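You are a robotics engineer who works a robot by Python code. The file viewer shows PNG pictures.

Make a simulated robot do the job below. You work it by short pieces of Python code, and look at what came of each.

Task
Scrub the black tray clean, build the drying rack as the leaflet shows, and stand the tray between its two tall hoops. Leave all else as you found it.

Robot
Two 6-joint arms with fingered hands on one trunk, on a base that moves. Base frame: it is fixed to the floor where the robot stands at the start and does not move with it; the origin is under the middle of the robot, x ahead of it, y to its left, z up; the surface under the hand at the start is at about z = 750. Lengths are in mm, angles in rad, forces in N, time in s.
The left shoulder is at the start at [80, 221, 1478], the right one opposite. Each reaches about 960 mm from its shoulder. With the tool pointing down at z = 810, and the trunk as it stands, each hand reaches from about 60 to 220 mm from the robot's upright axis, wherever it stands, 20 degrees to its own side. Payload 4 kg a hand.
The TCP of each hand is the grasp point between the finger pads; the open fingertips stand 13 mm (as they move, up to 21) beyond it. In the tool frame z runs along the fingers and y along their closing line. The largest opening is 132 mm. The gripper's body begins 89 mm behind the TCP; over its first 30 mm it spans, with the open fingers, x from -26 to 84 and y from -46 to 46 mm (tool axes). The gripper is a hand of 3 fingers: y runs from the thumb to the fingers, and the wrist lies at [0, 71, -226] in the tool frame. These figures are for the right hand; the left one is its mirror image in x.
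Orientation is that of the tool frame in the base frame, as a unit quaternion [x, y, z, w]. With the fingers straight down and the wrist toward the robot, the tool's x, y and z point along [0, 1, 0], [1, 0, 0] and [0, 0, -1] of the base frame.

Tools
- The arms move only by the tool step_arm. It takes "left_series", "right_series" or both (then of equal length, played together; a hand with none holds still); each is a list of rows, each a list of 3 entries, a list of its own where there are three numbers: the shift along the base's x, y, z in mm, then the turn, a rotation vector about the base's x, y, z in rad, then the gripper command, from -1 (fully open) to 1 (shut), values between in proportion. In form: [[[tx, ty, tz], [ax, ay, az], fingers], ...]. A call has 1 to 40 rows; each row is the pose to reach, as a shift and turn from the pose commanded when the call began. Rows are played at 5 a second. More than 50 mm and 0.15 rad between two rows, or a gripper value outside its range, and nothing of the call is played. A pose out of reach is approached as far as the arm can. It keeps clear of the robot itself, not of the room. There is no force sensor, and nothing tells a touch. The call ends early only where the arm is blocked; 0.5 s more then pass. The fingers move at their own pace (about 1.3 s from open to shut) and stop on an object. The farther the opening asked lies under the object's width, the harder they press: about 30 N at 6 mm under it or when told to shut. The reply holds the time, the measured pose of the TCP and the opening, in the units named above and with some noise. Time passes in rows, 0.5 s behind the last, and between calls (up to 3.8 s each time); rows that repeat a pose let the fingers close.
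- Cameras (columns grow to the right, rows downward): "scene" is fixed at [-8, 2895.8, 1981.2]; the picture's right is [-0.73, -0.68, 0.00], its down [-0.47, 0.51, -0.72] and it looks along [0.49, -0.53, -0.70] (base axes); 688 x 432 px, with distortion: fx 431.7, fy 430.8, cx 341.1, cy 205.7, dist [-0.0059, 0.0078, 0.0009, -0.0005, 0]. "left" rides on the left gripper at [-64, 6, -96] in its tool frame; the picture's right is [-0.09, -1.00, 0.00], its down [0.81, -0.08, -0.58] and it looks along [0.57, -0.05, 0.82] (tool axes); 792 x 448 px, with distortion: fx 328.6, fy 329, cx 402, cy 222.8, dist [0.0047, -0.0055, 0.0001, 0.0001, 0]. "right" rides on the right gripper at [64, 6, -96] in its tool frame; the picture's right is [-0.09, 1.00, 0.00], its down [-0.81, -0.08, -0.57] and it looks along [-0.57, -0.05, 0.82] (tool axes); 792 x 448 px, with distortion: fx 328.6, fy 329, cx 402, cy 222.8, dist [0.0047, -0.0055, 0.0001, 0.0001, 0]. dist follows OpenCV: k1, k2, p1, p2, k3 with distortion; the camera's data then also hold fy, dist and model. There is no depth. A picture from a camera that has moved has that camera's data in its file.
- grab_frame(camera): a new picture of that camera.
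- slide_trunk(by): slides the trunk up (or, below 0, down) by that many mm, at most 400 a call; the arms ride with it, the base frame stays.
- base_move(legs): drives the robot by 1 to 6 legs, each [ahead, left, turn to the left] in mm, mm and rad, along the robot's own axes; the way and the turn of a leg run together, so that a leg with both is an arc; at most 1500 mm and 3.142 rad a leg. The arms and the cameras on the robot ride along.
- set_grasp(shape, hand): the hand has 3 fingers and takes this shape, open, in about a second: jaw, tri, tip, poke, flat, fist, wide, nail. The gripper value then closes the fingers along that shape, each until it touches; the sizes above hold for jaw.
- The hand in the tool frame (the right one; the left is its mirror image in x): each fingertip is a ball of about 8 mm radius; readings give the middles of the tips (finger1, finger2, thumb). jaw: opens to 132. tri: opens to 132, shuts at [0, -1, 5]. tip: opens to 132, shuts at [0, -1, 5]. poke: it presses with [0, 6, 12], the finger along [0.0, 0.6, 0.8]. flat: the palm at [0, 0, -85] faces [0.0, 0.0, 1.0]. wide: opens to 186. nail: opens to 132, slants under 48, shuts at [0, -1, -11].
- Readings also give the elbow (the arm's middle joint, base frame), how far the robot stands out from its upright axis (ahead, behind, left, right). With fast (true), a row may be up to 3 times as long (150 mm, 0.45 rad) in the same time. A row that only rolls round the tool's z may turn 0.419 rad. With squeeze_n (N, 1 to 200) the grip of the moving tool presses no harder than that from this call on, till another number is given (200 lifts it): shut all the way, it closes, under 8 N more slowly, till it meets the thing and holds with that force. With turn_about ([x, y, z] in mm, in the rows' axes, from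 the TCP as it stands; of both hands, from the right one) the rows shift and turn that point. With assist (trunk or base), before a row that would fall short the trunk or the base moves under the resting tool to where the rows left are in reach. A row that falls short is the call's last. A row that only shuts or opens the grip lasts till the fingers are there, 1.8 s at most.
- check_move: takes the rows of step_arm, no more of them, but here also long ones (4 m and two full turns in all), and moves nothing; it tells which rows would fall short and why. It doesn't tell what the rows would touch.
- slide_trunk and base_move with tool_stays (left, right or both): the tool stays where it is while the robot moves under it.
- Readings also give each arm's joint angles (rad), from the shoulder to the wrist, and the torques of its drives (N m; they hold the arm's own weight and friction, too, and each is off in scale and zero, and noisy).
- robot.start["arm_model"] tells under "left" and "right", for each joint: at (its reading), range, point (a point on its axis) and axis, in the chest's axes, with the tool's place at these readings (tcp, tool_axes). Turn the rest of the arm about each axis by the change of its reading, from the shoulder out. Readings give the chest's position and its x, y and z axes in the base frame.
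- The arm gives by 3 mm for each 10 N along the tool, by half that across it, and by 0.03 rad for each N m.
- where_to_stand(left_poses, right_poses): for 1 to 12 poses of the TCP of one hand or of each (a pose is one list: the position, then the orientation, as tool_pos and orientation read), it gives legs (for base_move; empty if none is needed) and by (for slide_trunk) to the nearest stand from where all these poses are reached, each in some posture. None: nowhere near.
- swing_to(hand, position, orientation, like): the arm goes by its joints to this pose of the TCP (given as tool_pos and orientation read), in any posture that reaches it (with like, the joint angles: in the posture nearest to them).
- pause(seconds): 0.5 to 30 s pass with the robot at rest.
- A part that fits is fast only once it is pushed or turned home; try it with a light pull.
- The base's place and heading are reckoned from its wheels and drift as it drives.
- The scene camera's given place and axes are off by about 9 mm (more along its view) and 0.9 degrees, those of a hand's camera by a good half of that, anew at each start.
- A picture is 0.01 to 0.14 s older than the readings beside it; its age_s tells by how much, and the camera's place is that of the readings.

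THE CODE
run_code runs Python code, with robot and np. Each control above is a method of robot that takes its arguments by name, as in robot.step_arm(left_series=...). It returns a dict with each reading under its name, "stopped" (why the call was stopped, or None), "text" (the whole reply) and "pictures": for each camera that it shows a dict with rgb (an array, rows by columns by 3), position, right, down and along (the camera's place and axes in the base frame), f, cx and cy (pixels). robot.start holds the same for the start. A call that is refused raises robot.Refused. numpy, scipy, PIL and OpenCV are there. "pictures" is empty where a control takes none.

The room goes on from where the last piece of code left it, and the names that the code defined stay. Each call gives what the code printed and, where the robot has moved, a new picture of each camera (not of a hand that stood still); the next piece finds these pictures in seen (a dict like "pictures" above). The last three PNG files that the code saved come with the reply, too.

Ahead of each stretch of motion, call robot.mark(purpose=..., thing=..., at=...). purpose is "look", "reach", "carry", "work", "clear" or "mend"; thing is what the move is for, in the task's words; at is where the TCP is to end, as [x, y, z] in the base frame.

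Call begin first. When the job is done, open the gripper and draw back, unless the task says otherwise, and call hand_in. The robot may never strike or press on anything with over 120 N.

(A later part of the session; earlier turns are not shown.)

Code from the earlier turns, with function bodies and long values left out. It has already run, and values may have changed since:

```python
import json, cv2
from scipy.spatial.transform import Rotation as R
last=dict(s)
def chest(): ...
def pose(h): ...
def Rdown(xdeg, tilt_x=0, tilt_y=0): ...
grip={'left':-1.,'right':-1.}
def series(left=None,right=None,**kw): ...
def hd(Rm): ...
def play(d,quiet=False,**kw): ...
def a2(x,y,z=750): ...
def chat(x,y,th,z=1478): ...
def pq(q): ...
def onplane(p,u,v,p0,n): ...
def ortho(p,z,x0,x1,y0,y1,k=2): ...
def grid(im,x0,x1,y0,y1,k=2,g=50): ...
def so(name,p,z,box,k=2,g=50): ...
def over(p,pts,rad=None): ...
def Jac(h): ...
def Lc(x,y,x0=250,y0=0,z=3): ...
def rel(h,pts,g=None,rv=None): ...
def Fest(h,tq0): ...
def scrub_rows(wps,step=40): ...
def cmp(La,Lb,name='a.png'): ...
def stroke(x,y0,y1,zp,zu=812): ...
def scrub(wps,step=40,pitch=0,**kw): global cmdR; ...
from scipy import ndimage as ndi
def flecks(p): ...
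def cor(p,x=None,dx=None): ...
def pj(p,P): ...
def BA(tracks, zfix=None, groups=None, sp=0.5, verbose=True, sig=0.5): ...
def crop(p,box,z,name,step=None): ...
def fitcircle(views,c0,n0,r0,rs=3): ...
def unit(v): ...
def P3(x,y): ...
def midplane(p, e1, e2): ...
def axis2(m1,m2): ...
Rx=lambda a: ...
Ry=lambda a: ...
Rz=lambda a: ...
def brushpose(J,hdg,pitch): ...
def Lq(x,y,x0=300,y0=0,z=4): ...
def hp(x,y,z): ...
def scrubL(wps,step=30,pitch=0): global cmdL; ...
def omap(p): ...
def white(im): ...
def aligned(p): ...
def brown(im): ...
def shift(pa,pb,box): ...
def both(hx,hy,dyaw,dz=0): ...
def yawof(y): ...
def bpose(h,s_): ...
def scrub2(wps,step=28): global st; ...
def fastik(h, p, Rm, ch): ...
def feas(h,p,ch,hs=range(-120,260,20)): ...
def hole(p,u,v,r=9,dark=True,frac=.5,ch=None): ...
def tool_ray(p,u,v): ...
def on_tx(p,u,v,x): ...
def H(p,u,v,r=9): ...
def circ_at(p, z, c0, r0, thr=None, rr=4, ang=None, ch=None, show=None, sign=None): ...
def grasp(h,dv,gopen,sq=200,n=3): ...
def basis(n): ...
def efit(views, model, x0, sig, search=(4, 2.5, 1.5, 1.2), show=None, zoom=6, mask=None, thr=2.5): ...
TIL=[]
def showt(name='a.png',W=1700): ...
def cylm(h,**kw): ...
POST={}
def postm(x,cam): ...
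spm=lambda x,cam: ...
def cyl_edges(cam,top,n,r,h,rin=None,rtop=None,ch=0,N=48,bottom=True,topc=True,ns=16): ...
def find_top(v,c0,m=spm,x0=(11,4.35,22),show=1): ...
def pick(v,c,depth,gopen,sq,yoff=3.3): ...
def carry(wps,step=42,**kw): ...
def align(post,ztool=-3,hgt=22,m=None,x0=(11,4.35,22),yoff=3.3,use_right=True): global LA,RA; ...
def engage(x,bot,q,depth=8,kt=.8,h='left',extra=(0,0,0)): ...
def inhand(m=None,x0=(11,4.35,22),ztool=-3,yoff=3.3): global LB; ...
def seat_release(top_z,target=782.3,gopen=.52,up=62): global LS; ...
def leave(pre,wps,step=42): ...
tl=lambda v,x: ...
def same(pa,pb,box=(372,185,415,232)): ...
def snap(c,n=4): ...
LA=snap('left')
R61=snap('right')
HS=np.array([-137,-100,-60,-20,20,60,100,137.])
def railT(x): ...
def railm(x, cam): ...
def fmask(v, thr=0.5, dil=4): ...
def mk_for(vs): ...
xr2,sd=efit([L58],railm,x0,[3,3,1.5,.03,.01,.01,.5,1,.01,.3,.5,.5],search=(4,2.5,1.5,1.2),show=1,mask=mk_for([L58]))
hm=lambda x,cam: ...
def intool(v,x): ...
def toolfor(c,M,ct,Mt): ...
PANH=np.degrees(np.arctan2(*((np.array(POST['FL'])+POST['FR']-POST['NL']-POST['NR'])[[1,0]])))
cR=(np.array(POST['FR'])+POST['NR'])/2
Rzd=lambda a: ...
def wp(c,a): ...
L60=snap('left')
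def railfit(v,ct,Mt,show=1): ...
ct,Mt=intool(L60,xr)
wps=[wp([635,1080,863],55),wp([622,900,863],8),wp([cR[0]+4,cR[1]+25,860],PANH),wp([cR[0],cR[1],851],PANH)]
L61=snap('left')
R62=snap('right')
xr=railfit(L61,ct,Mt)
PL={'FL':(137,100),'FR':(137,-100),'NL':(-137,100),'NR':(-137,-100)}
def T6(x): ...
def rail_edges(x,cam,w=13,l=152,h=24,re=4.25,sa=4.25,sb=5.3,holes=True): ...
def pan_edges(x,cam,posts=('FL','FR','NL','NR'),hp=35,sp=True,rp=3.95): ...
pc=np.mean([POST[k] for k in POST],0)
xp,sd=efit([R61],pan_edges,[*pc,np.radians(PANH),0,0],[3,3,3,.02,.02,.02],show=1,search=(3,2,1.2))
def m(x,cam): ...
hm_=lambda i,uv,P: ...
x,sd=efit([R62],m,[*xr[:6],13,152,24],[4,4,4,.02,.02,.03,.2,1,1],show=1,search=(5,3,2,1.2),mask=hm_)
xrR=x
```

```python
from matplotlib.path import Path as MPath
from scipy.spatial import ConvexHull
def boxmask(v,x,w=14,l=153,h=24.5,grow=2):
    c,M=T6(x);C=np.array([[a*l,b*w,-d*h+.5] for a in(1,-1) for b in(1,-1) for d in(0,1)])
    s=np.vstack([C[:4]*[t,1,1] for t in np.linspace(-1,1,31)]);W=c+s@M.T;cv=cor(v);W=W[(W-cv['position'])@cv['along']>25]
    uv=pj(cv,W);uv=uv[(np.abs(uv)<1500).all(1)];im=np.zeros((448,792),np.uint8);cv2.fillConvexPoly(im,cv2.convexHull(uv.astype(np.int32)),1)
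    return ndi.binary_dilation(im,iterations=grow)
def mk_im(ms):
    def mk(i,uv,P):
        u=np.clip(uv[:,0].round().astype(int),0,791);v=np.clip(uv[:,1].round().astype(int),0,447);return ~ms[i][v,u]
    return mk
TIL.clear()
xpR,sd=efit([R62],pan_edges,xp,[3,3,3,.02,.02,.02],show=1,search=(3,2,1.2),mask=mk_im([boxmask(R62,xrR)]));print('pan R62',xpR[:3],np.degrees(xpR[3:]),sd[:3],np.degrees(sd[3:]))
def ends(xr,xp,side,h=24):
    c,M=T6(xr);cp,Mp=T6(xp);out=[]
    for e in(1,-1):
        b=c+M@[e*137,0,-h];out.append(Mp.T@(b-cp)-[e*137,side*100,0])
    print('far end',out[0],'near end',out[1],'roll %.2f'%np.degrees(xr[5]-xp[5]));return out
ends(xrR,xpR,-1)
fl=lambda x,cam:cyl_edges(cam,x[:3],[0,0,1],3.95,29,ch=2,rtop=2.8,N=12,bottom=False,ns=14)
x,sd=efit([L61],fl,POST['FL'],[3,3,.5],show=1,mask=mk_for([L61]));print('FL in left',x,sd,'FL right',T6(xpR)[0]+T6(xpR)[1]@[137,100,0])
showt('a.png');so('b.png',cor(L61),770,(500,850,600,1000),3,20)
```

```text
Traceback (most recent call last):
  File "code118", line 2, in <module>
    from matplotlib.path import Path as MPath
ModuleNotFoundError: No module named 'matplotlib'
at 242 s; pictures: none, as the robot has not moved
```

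```python
def boxmask(v,x,w=14,l=153,h=24.5,grow=2):
    c,M=T6(x);C=np.array([[l,b*w,-d*h+.5] for b in(1,-1) for d in(0,1)])
    s=np.vstack([C*[t,1,1] for t in np.linspace(-1,1,31)]);W=c+s@M.T;cv=cor(v);W=W[(W-cv['position'])@cv['along']>25]
    uv=pj(cv,W);uv=uv[(np.abs(uv)<1500).all(1)];im=np.zeros((448,792),np.uint8);cv2.fillConvexPoly(im,cv2.convexHull(uv.astype(np.int32)),1)
    return ndi.binary_dilation(im,iterations=grow)
def mk_im(ms):
    def mk(i,uv,P):
        u=np.clip(uv[:,0].round().astype(int),0,791);v=np.clip(uv[:,1].round().astype(int),0,447);return ~ms[i][v,u]
    return mk
TIL.clear()
xpR,sd=efit([R62],pan_edges,xp,[3,3,3,.02,.02,.02],show=1,search=(3,2,1.2),mask=mk_im([boxmask(R62,xrR)]));print('pan R62',xpR[:3],np.degrees(xpR[3:]),sd[:3],np.degrees(sd[3:]))
def ends(xr,xp,side,h=24):
    c,M=T6(xr);cp,Mp=T6(xp);out=[]
    for e in(1,-1):
        b=c+M@[e*137,0,-h];out.append(Mp.T@(b-cp)-[e*137,side*100,0])
    print('far end',out[0],'near end',out[1],'roll %.2f'%np.degrees(xr[5]-xp[5]));return out
ends(xrR,xpR,-1)
fl=lambda x,cam:cyl_edges(cam,x[:3],[0,0,1],3.95,29,ch=2,rtop=2.8,N=12,bottom=False,ns=14)
x,sd=efit([L61],fl,POST['FL'],[3,3,.5],show=1,mask=mk_for([L61]));print('FL in left',x,sd,'FL right',T6(xpR)[0]+T6(xpR)[1]@[137,100,0])
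showt('a.png');so('b.png',cor(L61),770,(500,850,600,1000),3,20)
```

```text
pan R62 [622.59 835.32 818.17] [-13.59  -0.01   0.88] [0.06 0.12 0.12] [0.03 0.05 0.06]
far end [ 3.58  1.63 10.11] near end [ 3.59  1.84 11.66] roll -0.59
FL in left [780.53 905.39 817.43] [0.97 0.56 0.45] FL right [779.26 900.3  819.74]
at 242 s; pictures: a.png, b.png
```

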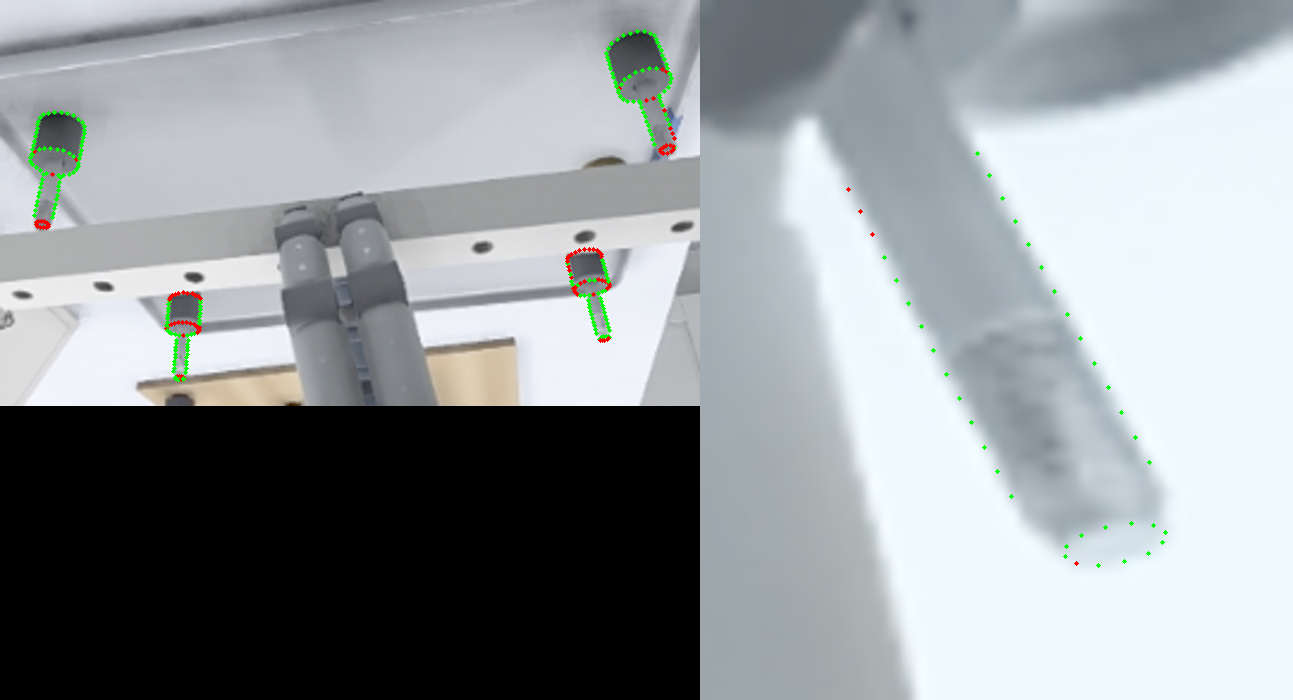

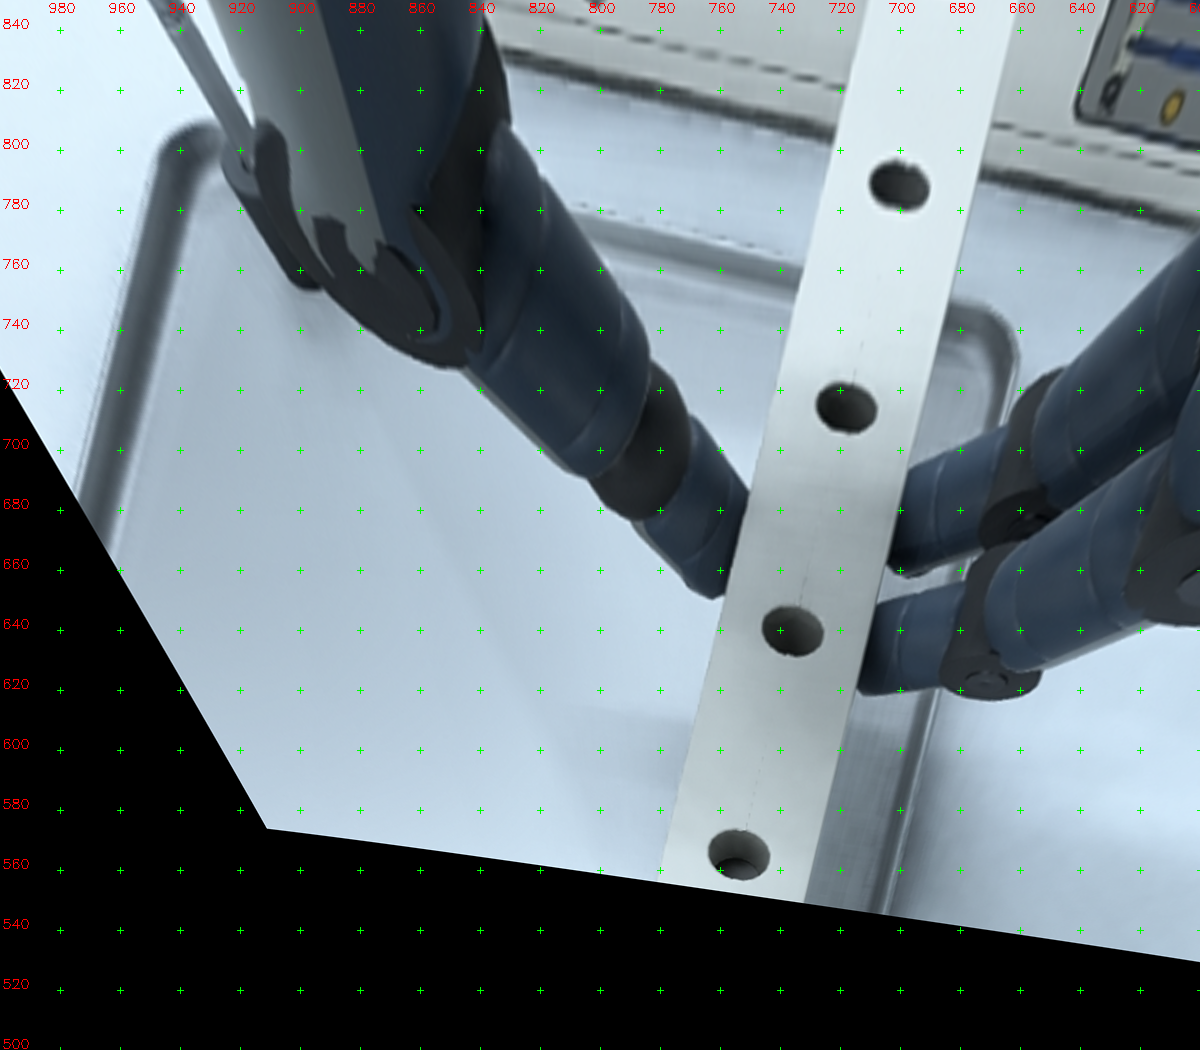

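```python
for k,v in list(globals().items()):
    if isinstance(v,dict) and 'rgb' in v and 'tp' in v and k[0] in 'LR' and k[1:].isdigit() and int(k[1:])>=38: print(k,np.round(v['tp']),round(hd(v['tR'])),np.round(v['tR'][:,2],2))
crop(L61,(270,0,470,300),4,'a.png')
```

```text
L40 [615. 907. 921.] -22 [-0. -0. -1.]
R40 [552. 565. 866.] -112 [ 0.14  0.35 -0.93]
L41 [ 690. 1172.  880.] -10 [ 0.14 -0.02 -0.99]
R41 [553. 564. 866.] -112 [ 0.13  0.35 -0.93]
L42 [ 727. 1137.  818.] -10 [ 0.06 -0.15 -0.99]
R42 [553. 564. 866.] -112 [ 0.13  0.35 -0.93]
L43 [ 760. 1113.  798.] -10 [ 0.06 -0.14 -0.99]
R43 [553. 564. 866.] -112 [ 0.13  0.35 -0.93]
L44 [ 778. 1128.  813.] -12 [ 0.  0. -1.]
L45 [ 778. 1126.  777.] -12 [ 0.  0. -1.]
L46 [489. 870. 807.] -45 [ 0. -0. -1.]
R46 [552. 563. 866.] -112 [ 0.13  0.35 -0.93]
L47 [491. 870. 776.] -45 [-0.   -0.01 -1.  ]
R47 [552. 563. 867.] -112 [ 0.14  0.35 -0.93]
L48 [491. 870. 774.] -45 [-0. -0. -1.]
R48 [552. 563. 867.] -112 [ 0.14  0.35 -0.93]
L49 [491. 872. 775.] -45 [-0. -0. -1.]
R49 [552. 563. 867.] -112 [ 0.13  0.35 -0.93]
L50 [491. 870. 796.] -45 [ 0. -0. -1.]
R50 [552. 563. 867.] -112 [ 0.13  0.35 -0.93]
L51 [ 751. 1144.  819.] -20 [ 0. -0. -1.]
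R51 [536. 559. 865.] -109 [ 0.11  0.36 -0.93]
L52 [ 831. 1098.  819.] -25 [ 0.  0. -1.]
R52 [536. 558. 866.] -109 [ 0.11  0.36 -0.93]
L53 [ 912. 1131.  818.] -45 [-0. -0. -1.]
R53 [537. 558. 866.] -108 [ 0.11  0.36 -0.93]
L54 [ 851. 1126.  821.] -10 [ 0.06 -0.15 -0.99]
R54 [536. 558. 865.] -108 [ 0.11  0.36 -0.93]
L55 [ 846. 1068.  808.] -10 [ 0.06 -0.15 -0.99]
L56 [ 858. 1137.  818.] -25 [-0.  0. -1.]
R60 [536. 558. 866.] -108 [ 0.11  0.36 -0.93]
L57 [514. 968. 850.] -45 [-0.02 -0.02 -1.  ]
R61 [537. 559. 937.] -108 [ 0.11  0.36 -0.93]
L58 [ 643. 1246.  839.] 80 [ 0.03  0.17 -0.99]
L59 [ 648. 1255.  777.] 80 [ 0.03  0.17 -0.99]
L60 [ 643. 1214.  845.] 79 [ 0.07  0.16 -0.98]
L61 [602. 743. 843.] -14 [ 0.15 -0.07 -0.99]
R62 [537. 556. 937.] -108 [ 0.11  0.36 -0.93]
at 242 s; pictures: a.png
```

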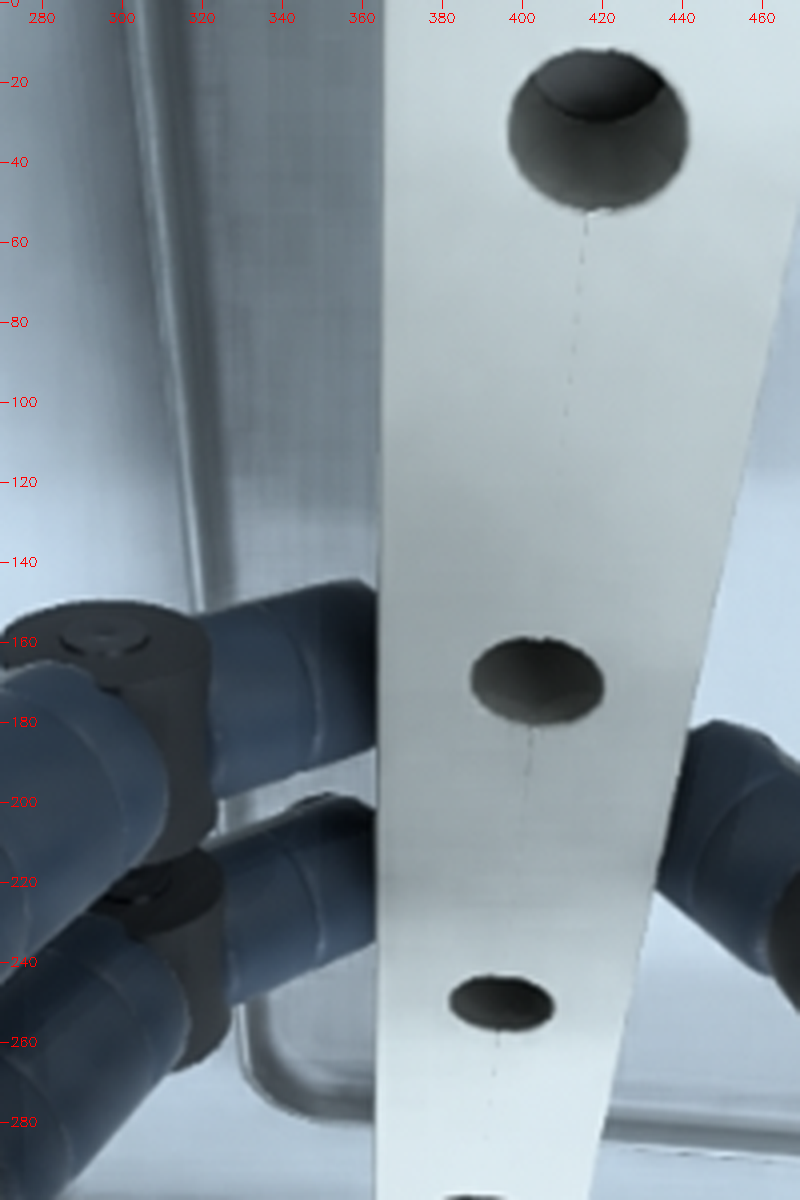

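```python
Mp=Rzd(PANH)
def railmove(d,rv=(0,0,0),fr=(.6,1)):
    # d, rv in pan frame; turn about the rail's bottom middle
    v=last['left_orientation'];Rt=R.from_quat(v).as_matrix();b=Rt@(ct+Mt@[0,0,-24])
    d=Mp@np.array(d,float);rv=Mp@np.radians(rv);sh=d+b-R.from_rotvec(rv).apply(b)
    tq=np.array(last['left_joint torques'])
    play(rel('left',[np.r_[sh[:2]*min(1,f*1.5),sh[2]*f] for f in fr],rv=[rv*min(1,f*1.5) for f in fr]),quiet=True);print('F',Fest('left',tq)[0])
def railmeas(side,show=1):
    global LA,RA,xr,xrR,xpR
    LA=snap('left');RA=snap('right');TIL.clear();xr=railfit(LA,ct,Mt,show=0)
    cr=cor(RA);gu=pj(cr,[xr[:3]])[0][0]
    hm_=lambda i,uv,P:np.abs(uv[:,0]-gu)>gw
    xrR,sd=efit([RA],lambda x,cam:rail_edges(x,cam,w=13.05,l=152,h=23.7),xr[:6],[4,4,4,.02,.02,.03],show=show,search=(5,3,2,1.2),mask=hm_)
    ms=[boxmask(RA,xrR)]+[boxmask(RA,o) for o in OTH];ms=np.any(ms,0)
    xpR,sd=efit([RA],pan_edges,xp,[3,3,3,.02,.02,.02],show=show,search=(5,3,2,1.2),mask=mk_im([ms]))
    print('pan',xpR[:3],np.degrees(xpR[3:]));return ends(xrR,xpR,side)
OTH=[];gw=34
railmove([-3.6,-1,-8.7],[0,-.3,0])
e=railmeas(-1)
x,sd=efit([LA],fl,POST['FL'],[3,3,.5],show=1,mask=mk_for([LA]));c,M=T6(xr);print('FL rel',M.T@(x-c),'ray',M.T@unit(x-LA['position']))
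showt('a.png');crop(RA,(230,130,600,330),4,'b.png')
```

```text
F [0.22 1.02 2.02]
rail [598.25 740.79 843.62] [-13.4    0.32   0.66] tool [ 2.68  1.   -7.31]
pan [622.77 835.93 816.43] [-13.58   0.    -0.1 ]
far end [-0.72 -0.09  2.17] near end [-0.72  0.68  3.28] roll 0.44
FL rel [138.99 200.95 -27.83] ray [ 0.69  0.64 -0.33]
at 243 s; pictures: scene, left, a.png, b.png
```

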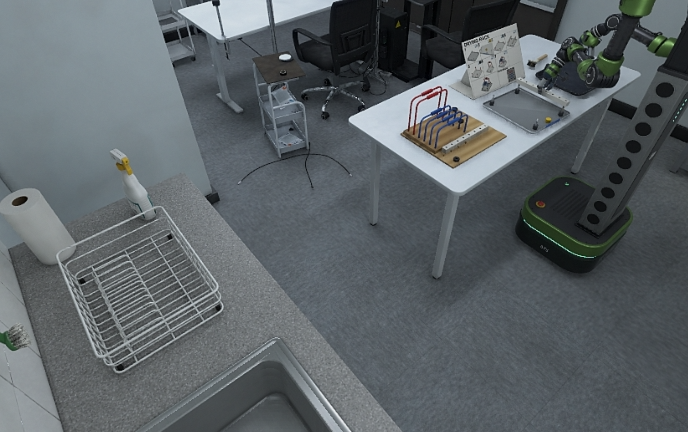

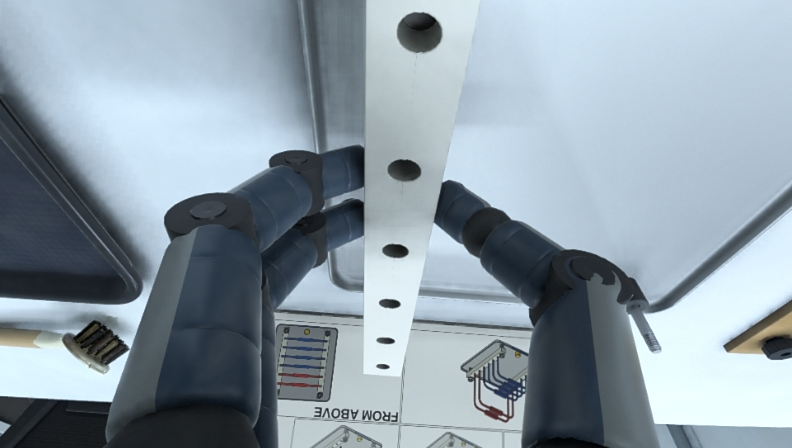

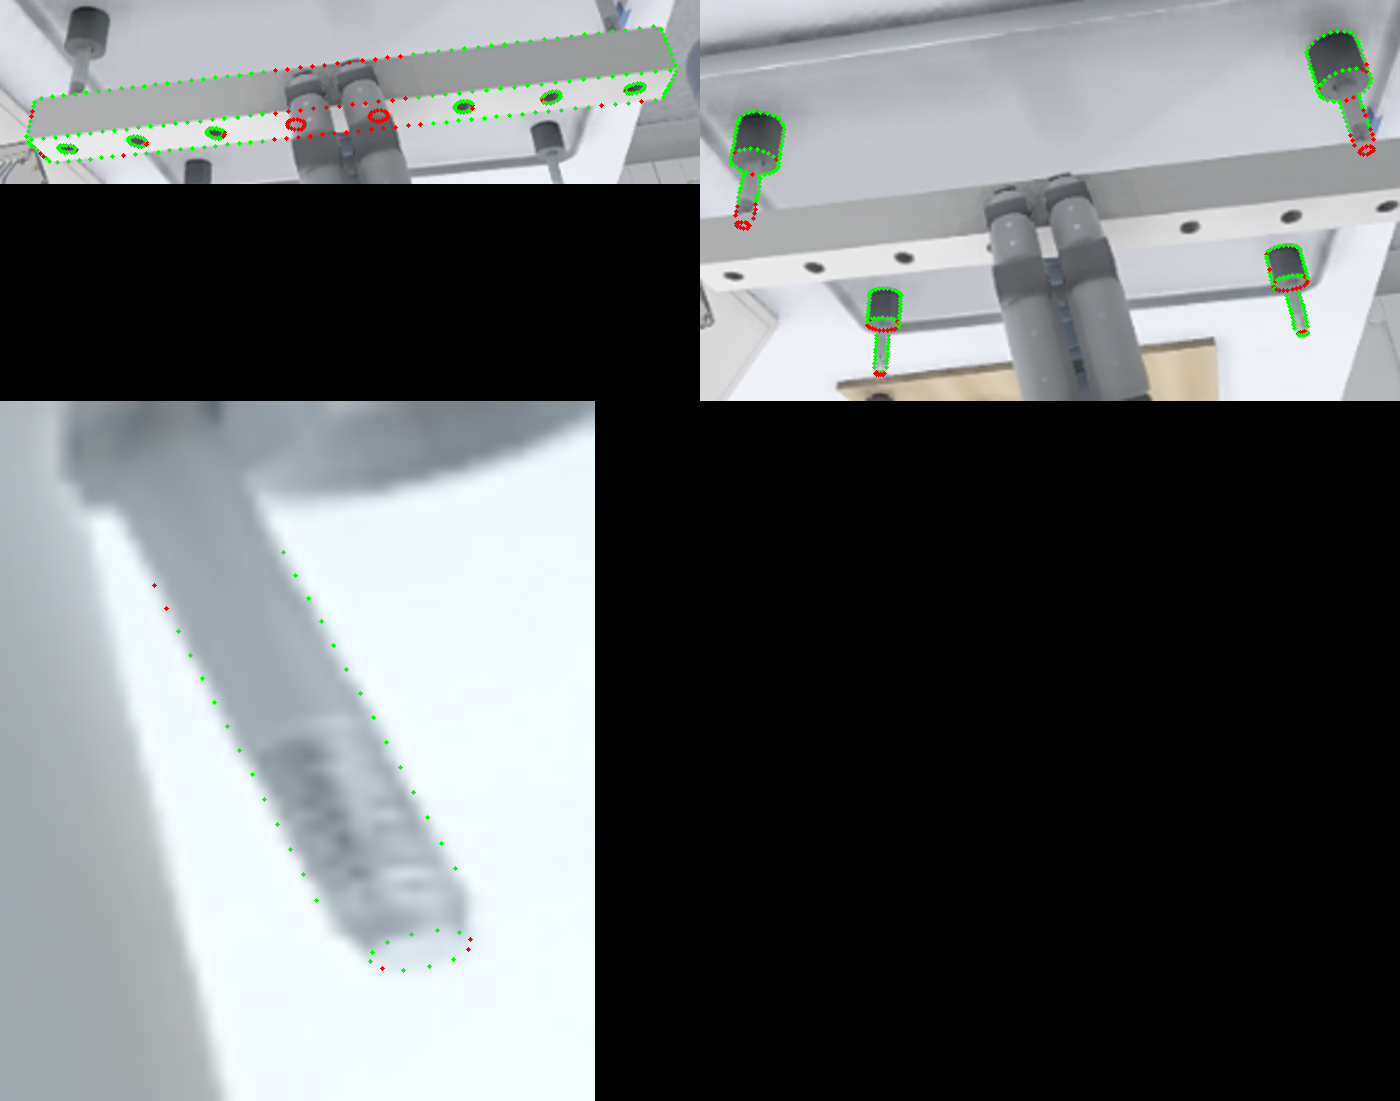

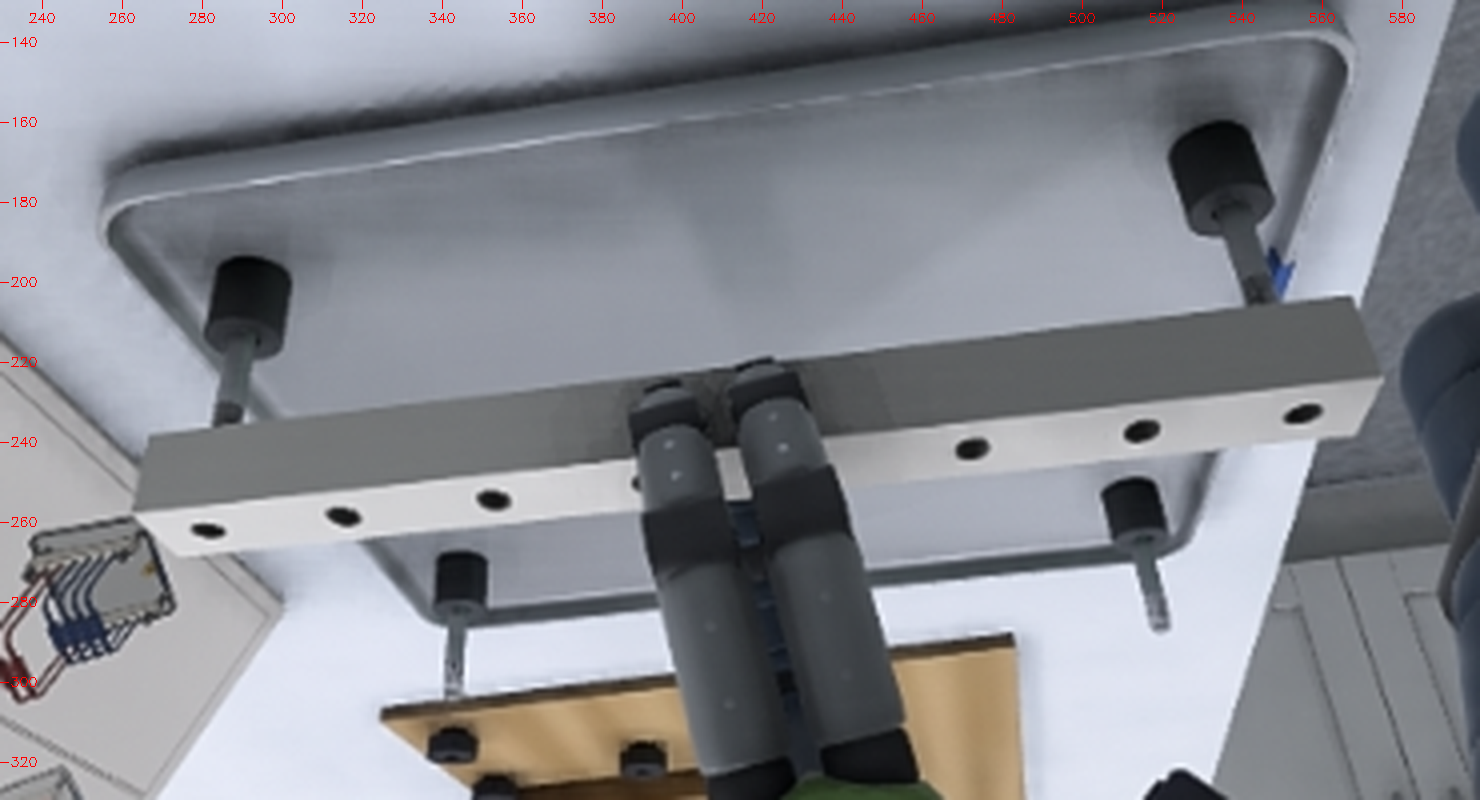

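```python
railmove([.7,-.25,-10],[0,-.1,.05],fr=(.2,.45,.7,1))
e=railmeas(-1);crop(RA,(230,130,600,330),4,'b.png')
```

```text
F [ 0.34 -0.44 -0.09]
rail [598.66 740.79 833.68] [-13.43   0.06   0.57] tool [ 2.69  1.   -7.3 ]
pan [622.84 836.03 816.41] [-13.55   0.03  -0.1 ]
far end [-0.49 -1.05 -6.49] near end [-0.48  0.36 -7.17] roll 0.37
at 244 s; pictures: scene, left, b.png
```

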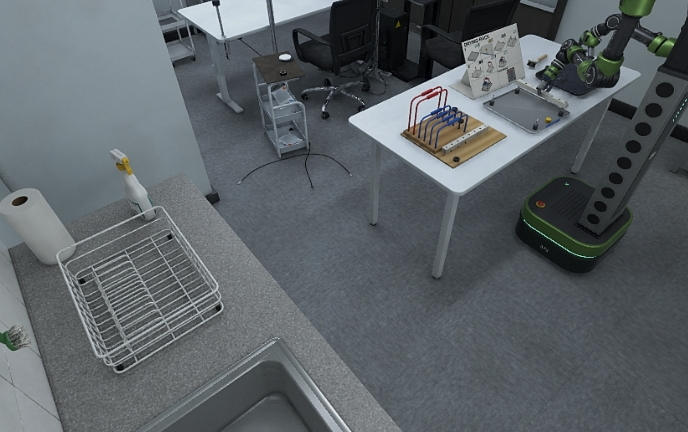

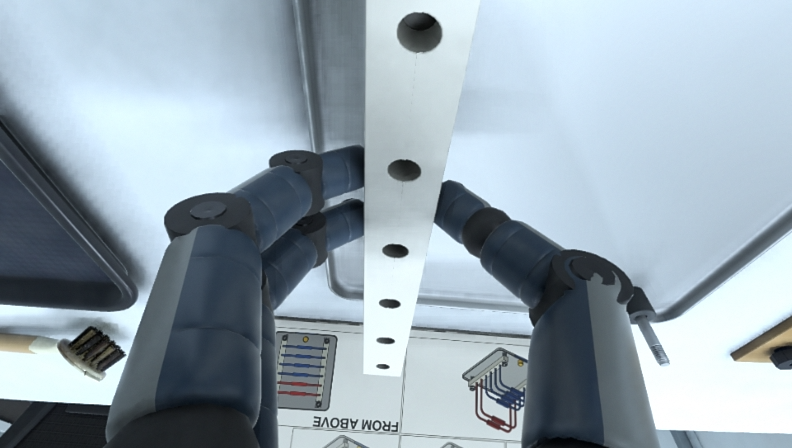

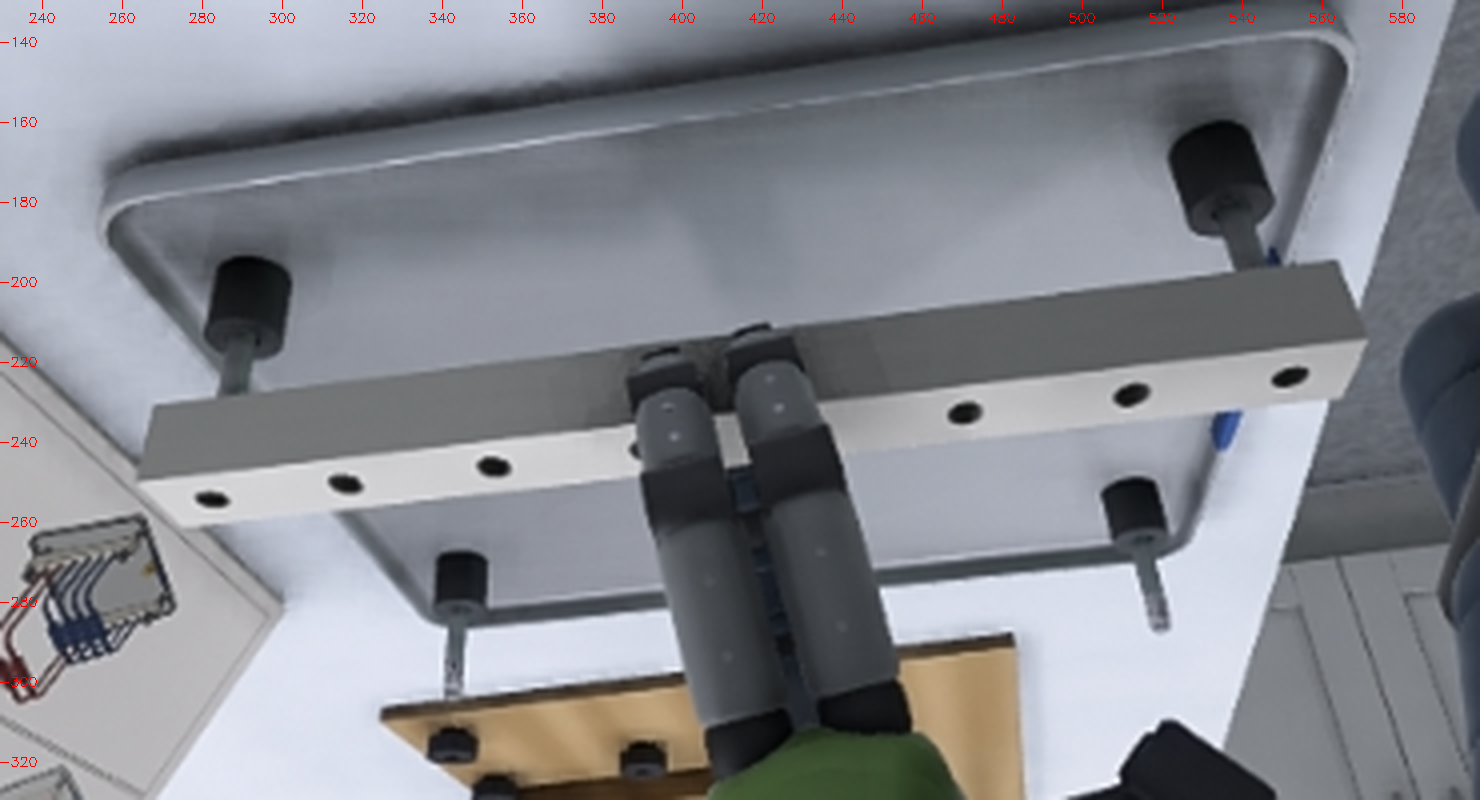

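```python
railmove([.1,0,-28.4],[0,0,0],fr=(.3,.62,.88,1))
e=railmeas(-1);crop(RA,(230,130,600,330),4,'b.png');L62=LA;R63=RA
```

```text
F [0.58 1.79 0.18]
rail [598.1  740.75 806.9 ] [-13.46  -0.26  -0.3 ] tool [ 2.63  0.59 -7.32]
pan [623.03 836.41 816.28] [-13.55   0.04  -0.19]
far end [ -0.24  -0.3  -34.59] near end [ -0.24   0.26 -35.88] roll -0.20
at 245 s; pictures: scene, left, b.png
```

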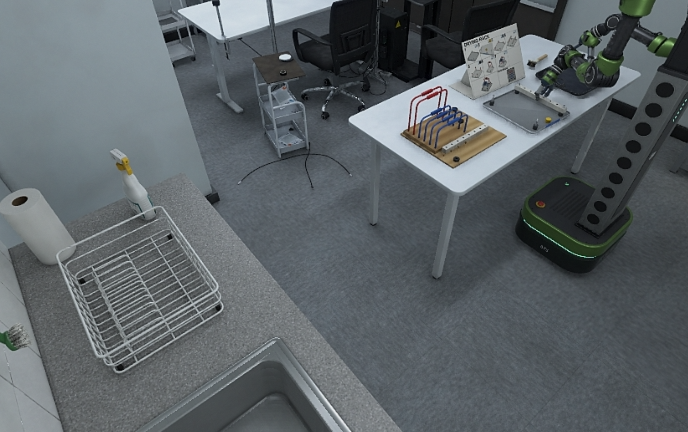

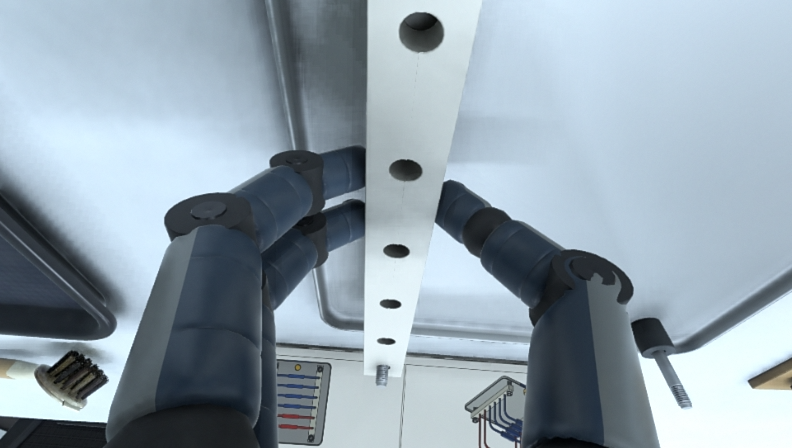

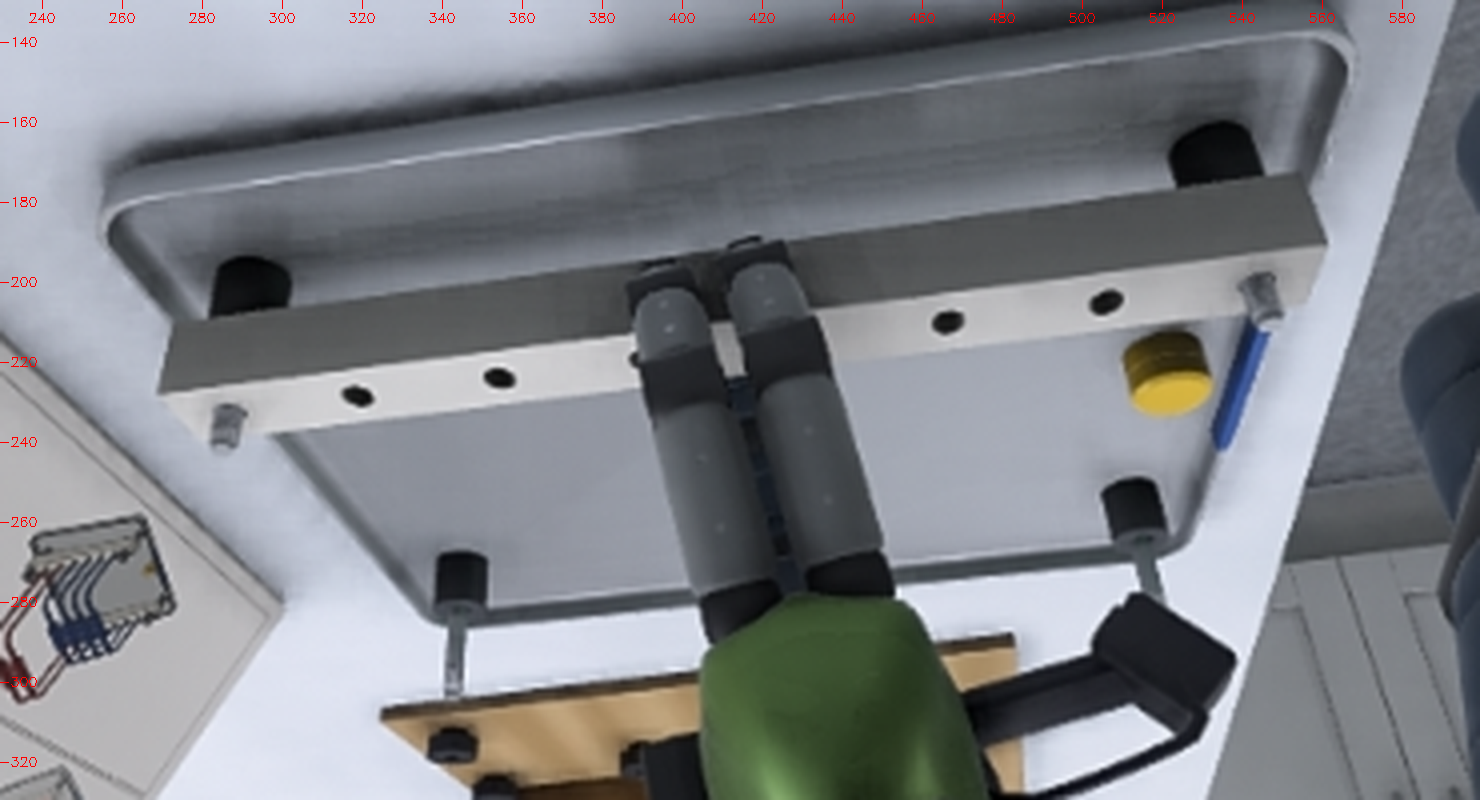

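```python
c2,M2=T6(xr2);g2=c2+M2@[-78,0,0];print(g2)
ch=chest()
for tx,ty in[(10,0),(10,3),(15,0),(15,3)]:
    print(tx,ty,[(z,)+tuple(np.round([e_,q[5],q[3]],2)) for z in(777,815,830,850) for q,e_ in [fastik('left',np.array([g2[0],g2[1],z]),Rdown(80.1,tx,ty),ch)]])
p,_=pose('left')
pre=[[[0,0,0],[0,0,0],.55],[[0,0,0],[0,0,0],.35]]
grip['left']=.35
wps=[(p+[0,3,45],None,.3),([630,900,858],Rdown(0,10),.3),([670,1080,850],Rdown(52,10),.3),([g2[0]-3,g2[1]-14,815],Rdown(80.1,10),.3)]
dd=series(left=wps,step=44,astep=.14);dd['left_series']=pre+dd['left_series'];t=robot.check_move(**dd)['text'];print(len(dd['left_series']),t)
```

```text
[ 701.34 1195.99  784.63]
10 0 [(777, np.float64(0.0), np.float64(-1.81), np.float64(0.91)), (815, np.float64(0.0), np.float64(-1.93), np.float64(1.1)), (830, np.float64(0.0), np.float64(-1.98), np.float64(1.16)), (850, np.float64(6.61), np.float64(-2.01), np.float64(1.22))]
10 3 [(777, np.float64(0.0), np.float64(-1.79), np.float64(0.99)), (815, np.float64(0.0), np.float64(-1.91), np.float64(1.16)), (830, np.float64(0.0), np.float64(-1.95), np.float64(1.22)), (850, np.float64(0.0), np.float64(-2.0), np.float64(1.29))]
15 0 [(777, np.float64(0.0), np.float64(-1.8), np.float64(0.94)), (815, np.float64(0.0), np.float64(-1.92), np.float64(1.13)), (830, np.float64(0.0), np.float64(-1.96), np.float64(1.19)), (850, np.float64(1.51), np.float64(-2.01), np.float64(1.26))]
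15 3 [(777, np.float64(0.0), np.float64(-1.77), np.float64(1.02)), (815, np.float64(0.0), np.float64(-1.89), np.float64(1.19)), (830, np.float64(0.0), np.float64(-1.93), np.float64(1.25)), (850, np.float64(0.0), np.float64(-1.98), np.float64(1.32))]
18 every row is in reach
left fingertips at the last pose, as now bent (base frame): [[716.0, 1167.0, 806.0], [719.0, 1191.0, 811.0], [681.0, 1185.0, 811.0]]
at 245 s; pictures: scene
```

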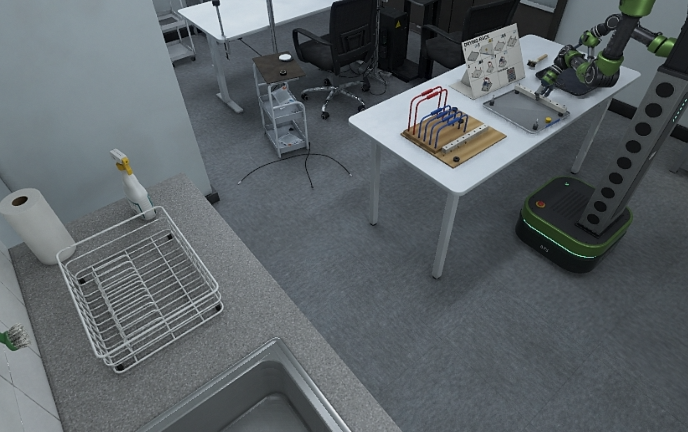

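```python
robot.mark(purpose='clear',thing='rail',at=list(map(float,p+[0,3,45])))
d1={'left_series':dd['left_series'][:4]}
# first part: let go and rise; the rest is planned from the same start, so play as one call
robot.mark(purpose='reach',thing='second rail',at=[float(g2[0]),float(g2[1]),778.])
play(dd);L63=snap('left');R64=snap('right');TIL.clear()
xr2,sd=efit([L63],railm,xr2,[3,3,1.5,.03,.01,.01,.02,.02,.01,.3,.1,.1],search=(6,4,2.5,1.5,1.2),show=1,mask=mk_for([L63]));print(xr2,np.degrees(xr2[3:6]))
so('a.png',cor(L63),778.7,(640,820,1120,1360),4,10)
```

```text
left [ 700.1 1181.7  813.2] head 80.2 z [0.024, 0.169, -0.985] gap 45.8 q [0.51, 0.286, 0.0, 1.145, -0.49, -1.963, -0.524] tq [-0.17, 13.38, -0.19, 5.7, -0.24, -0.63, -0.08]
[ 714.85 1272.62  784.85    1.4    -0.     -0.     12.95  151.09   24.
    4.32    4.15    5.16] [80.19 -0.   -0.  ]
at 250 s; pictures: scene, left, a.png
```

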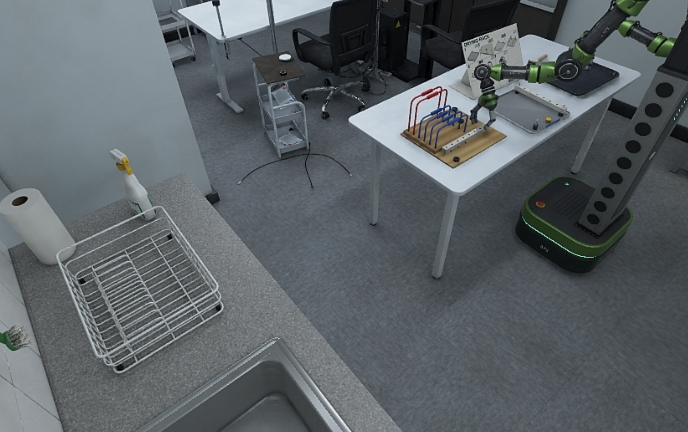

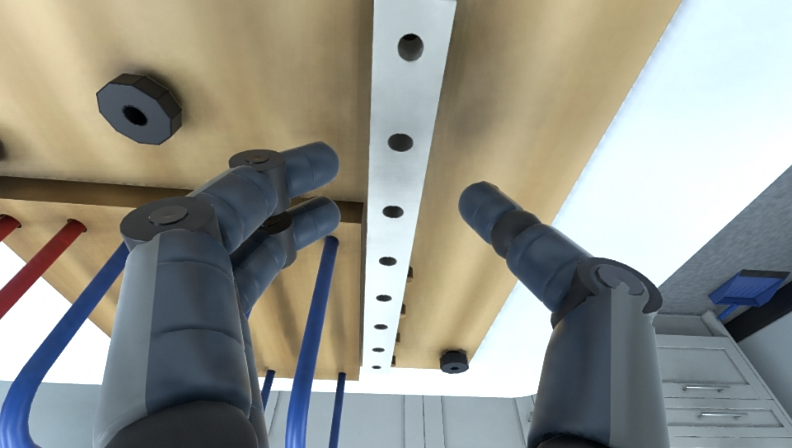

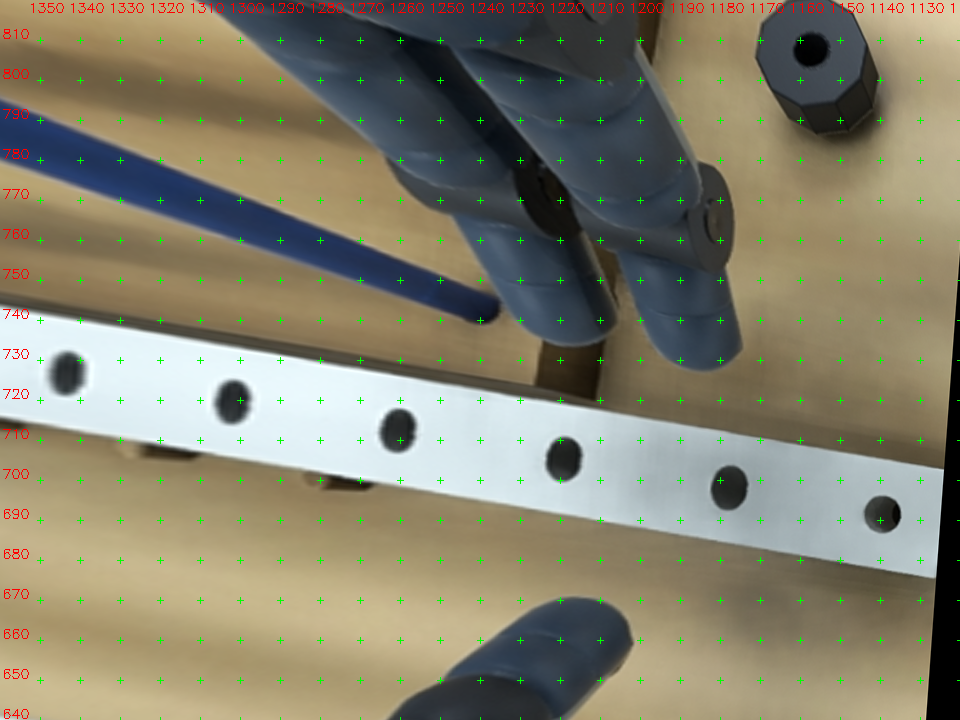

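```python
c,M=railT(xr2);tR=L63['tR'];Rg=Rdown(np.degrees(xr2[3])-.3,10,2.4)
tgt=c+M@[-70,0,-12]-Rg@[0,-.5,4]
dv=tgt-L63['tp'];rv=R.from_matrix(Rg@tR.T).as_rotvec();print(dv,tgt,np.degrees(rv))
pts=[np.r_[dv[:2]*a,dv[2]*b] for a,b in[(.8,.45),(1,.85),(1,1),(1,1)]]
dd=rel('left',pts,g=[.3,.35,.45,1],rv=[rv*.8,rv,rv,rv]);print(robot.check_move(**dd)['text'])
play(dd,squeeze_n=40);print(last['left_fingertips']);L64=snap('left');TIL.clear()
ct,Mt=intool(L64,xr2);xr=railfit(L64,ct,Mt);ct,Mt=intool(L64,xr)
```

```text
[  5.73  20.69 -35.14] [ 703.14 1202.9   776.8 ] [-0.35 -2.48 -0.79]
every row is in reach
left fingertips at the last pose, as now bent (base frame): [[734.0, 1185.0, 773.0], [738.0, 1209.0, 777.0], [674.0, 1208.0, 773.0]]
left [ 707.3 1203.1  778.7] head 80.0 z [0.066, 0.169, -0.983] gap 22.1 q [0.553, 0.335, 0.0, 0.974, -0.478, -1.798, -0.499] tq [-1.47, 13.99, -0.39, 5.8, -0.28, -0.74, -0.07]
[[-12.1, 20.3, 5.2], [12.4, 19.0, 5.0], [0.2, -17.1, 2.3]]
rail [ 718.47 1272.07  786.08] [80.89  0.2   2.  ] tool [70.75  1.52  3.82]
at 253 s; pictures: scene, left
```

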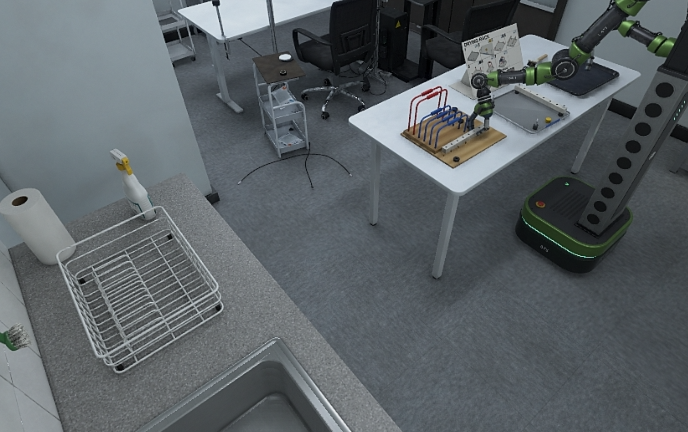

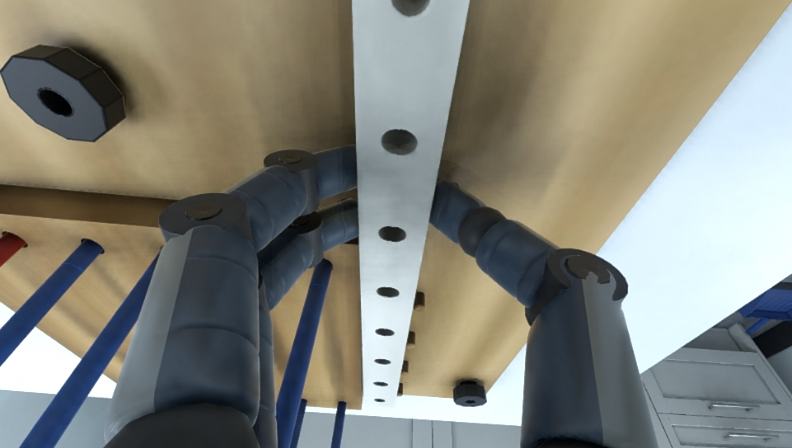

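```python
cL=(np.array(POST['FL'])+POST['NL'])/2
robot.mark(purpose='carry',thing='second rail',at=[float(cL[0]-68),float(cL[1]+16),799.])
dd=rel('left',[[-2,0,6],[-3,-2,20],[-8,-10,36]]);print(robot.check_move(**dd)['text'])
play(dd);L65=snap('left');TIL.clear();xr=railfit(L65,ct,Mt);showt('a.png');print(last['left_fingertips'])
```

```text
every row is in reach
left fingertips at the last pose, as now bent (base frame): [[715.0, 1177.0, 808.0], [719.0, 1201.0, 812.0], [681.0, 1195.0, 811.0]]
left [ 697.8 1191.2  816. ] head 80.0 z [0.066, 0.164, -0.984] gap 22.0 q [0.541, 0.26, 0.0, 1.194, -0.492, -1.936, -0.56] tq [-1.35, 13.43, -0.91, 6.57, -0.41, -0.69, -0.03]
rail [ 709.   1265.52  818.56] [80.67 -0.37  4.79] tool [74.61  1.66  7.87]
[[-11.9, 19.6, 5.0], [12.4, 19.0, 5.0], [0.2, -17.1, 2.3]]
at 254 s; pictures: scene, left, a.png
```

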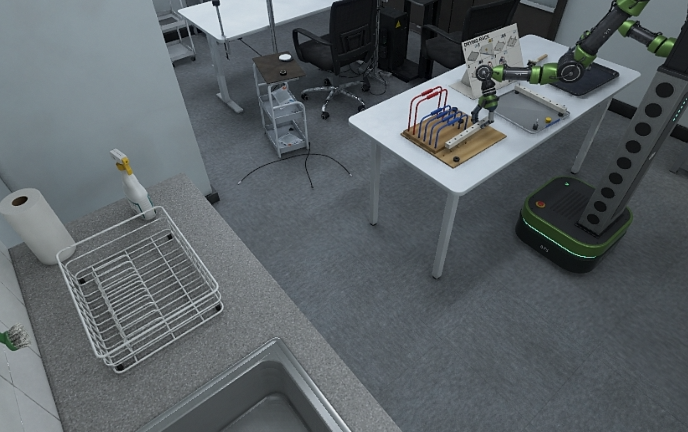

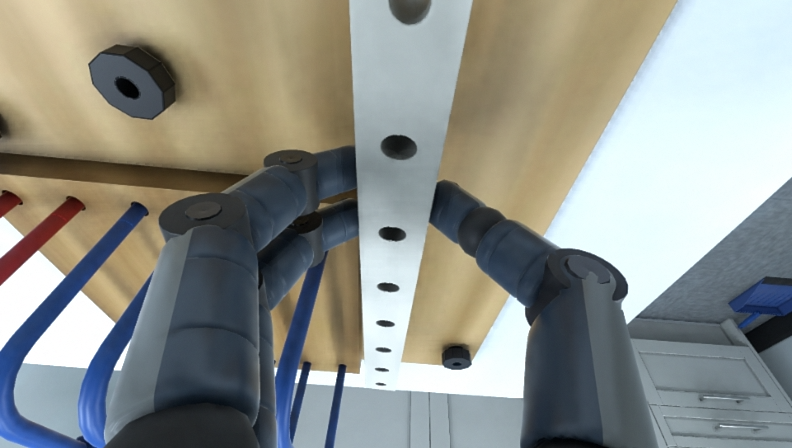

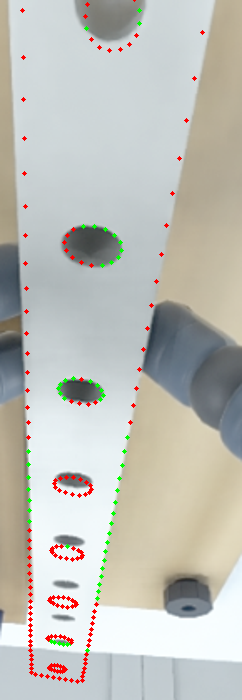

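```python
def railfit2(v,ct,Mt,show=1,piv=None):
    # search the pitch about the grip first
    im=cv2.GaussianBlur(v['rgb'].astype(np.float32).mean(2),(0,0),.8);cv=cor(v);best=[]
    piv=np.array([0,0,4.]) if piv is None else piv
    for a in np.arange(-8,14,.25):
        Q=R.from_euler('y',-a,degrees=True).as_matrix();c=v['tp']+v['tR']@(piv+Q@(ct-piv));M=v['tR']@Q@Mt
        uv=pj(cv,c+np.outer(HS,M[:,0]));ok=(uv[:,1]>2)&(uv[:,1]<445)
        best.append((ndi.map_coordinates(im,[uv[ok,1],uv[ok,0]],order=1).mean(),a,piv+Q@(ct-piv),Q@Mt))
    _,a,c1,M1=min(best,key=lambda t:t[0]);print('pitch change',a)
    return railfit(v,c1,M1,show)
TIL.clear();xr=railfit2(L65,ct,Mt);L66=snap('left');xb=railfit2(L66,ct,Mt);showt('a.png');print(L65.get('age_s'),last.get('time'))
```

```text
pitch change 3.5
rail [ 708.11 1261.52  817.72] [80.96  3.81  2.33] tool [70.42  1.47  7.99]
pitch change 3.5
rail [ 708.11 1261.52  817.72] [80.96  3.81  2.38] tool [70.43  1.47  7.99]
0.037 None
at 254 s; pictures: a.png
```

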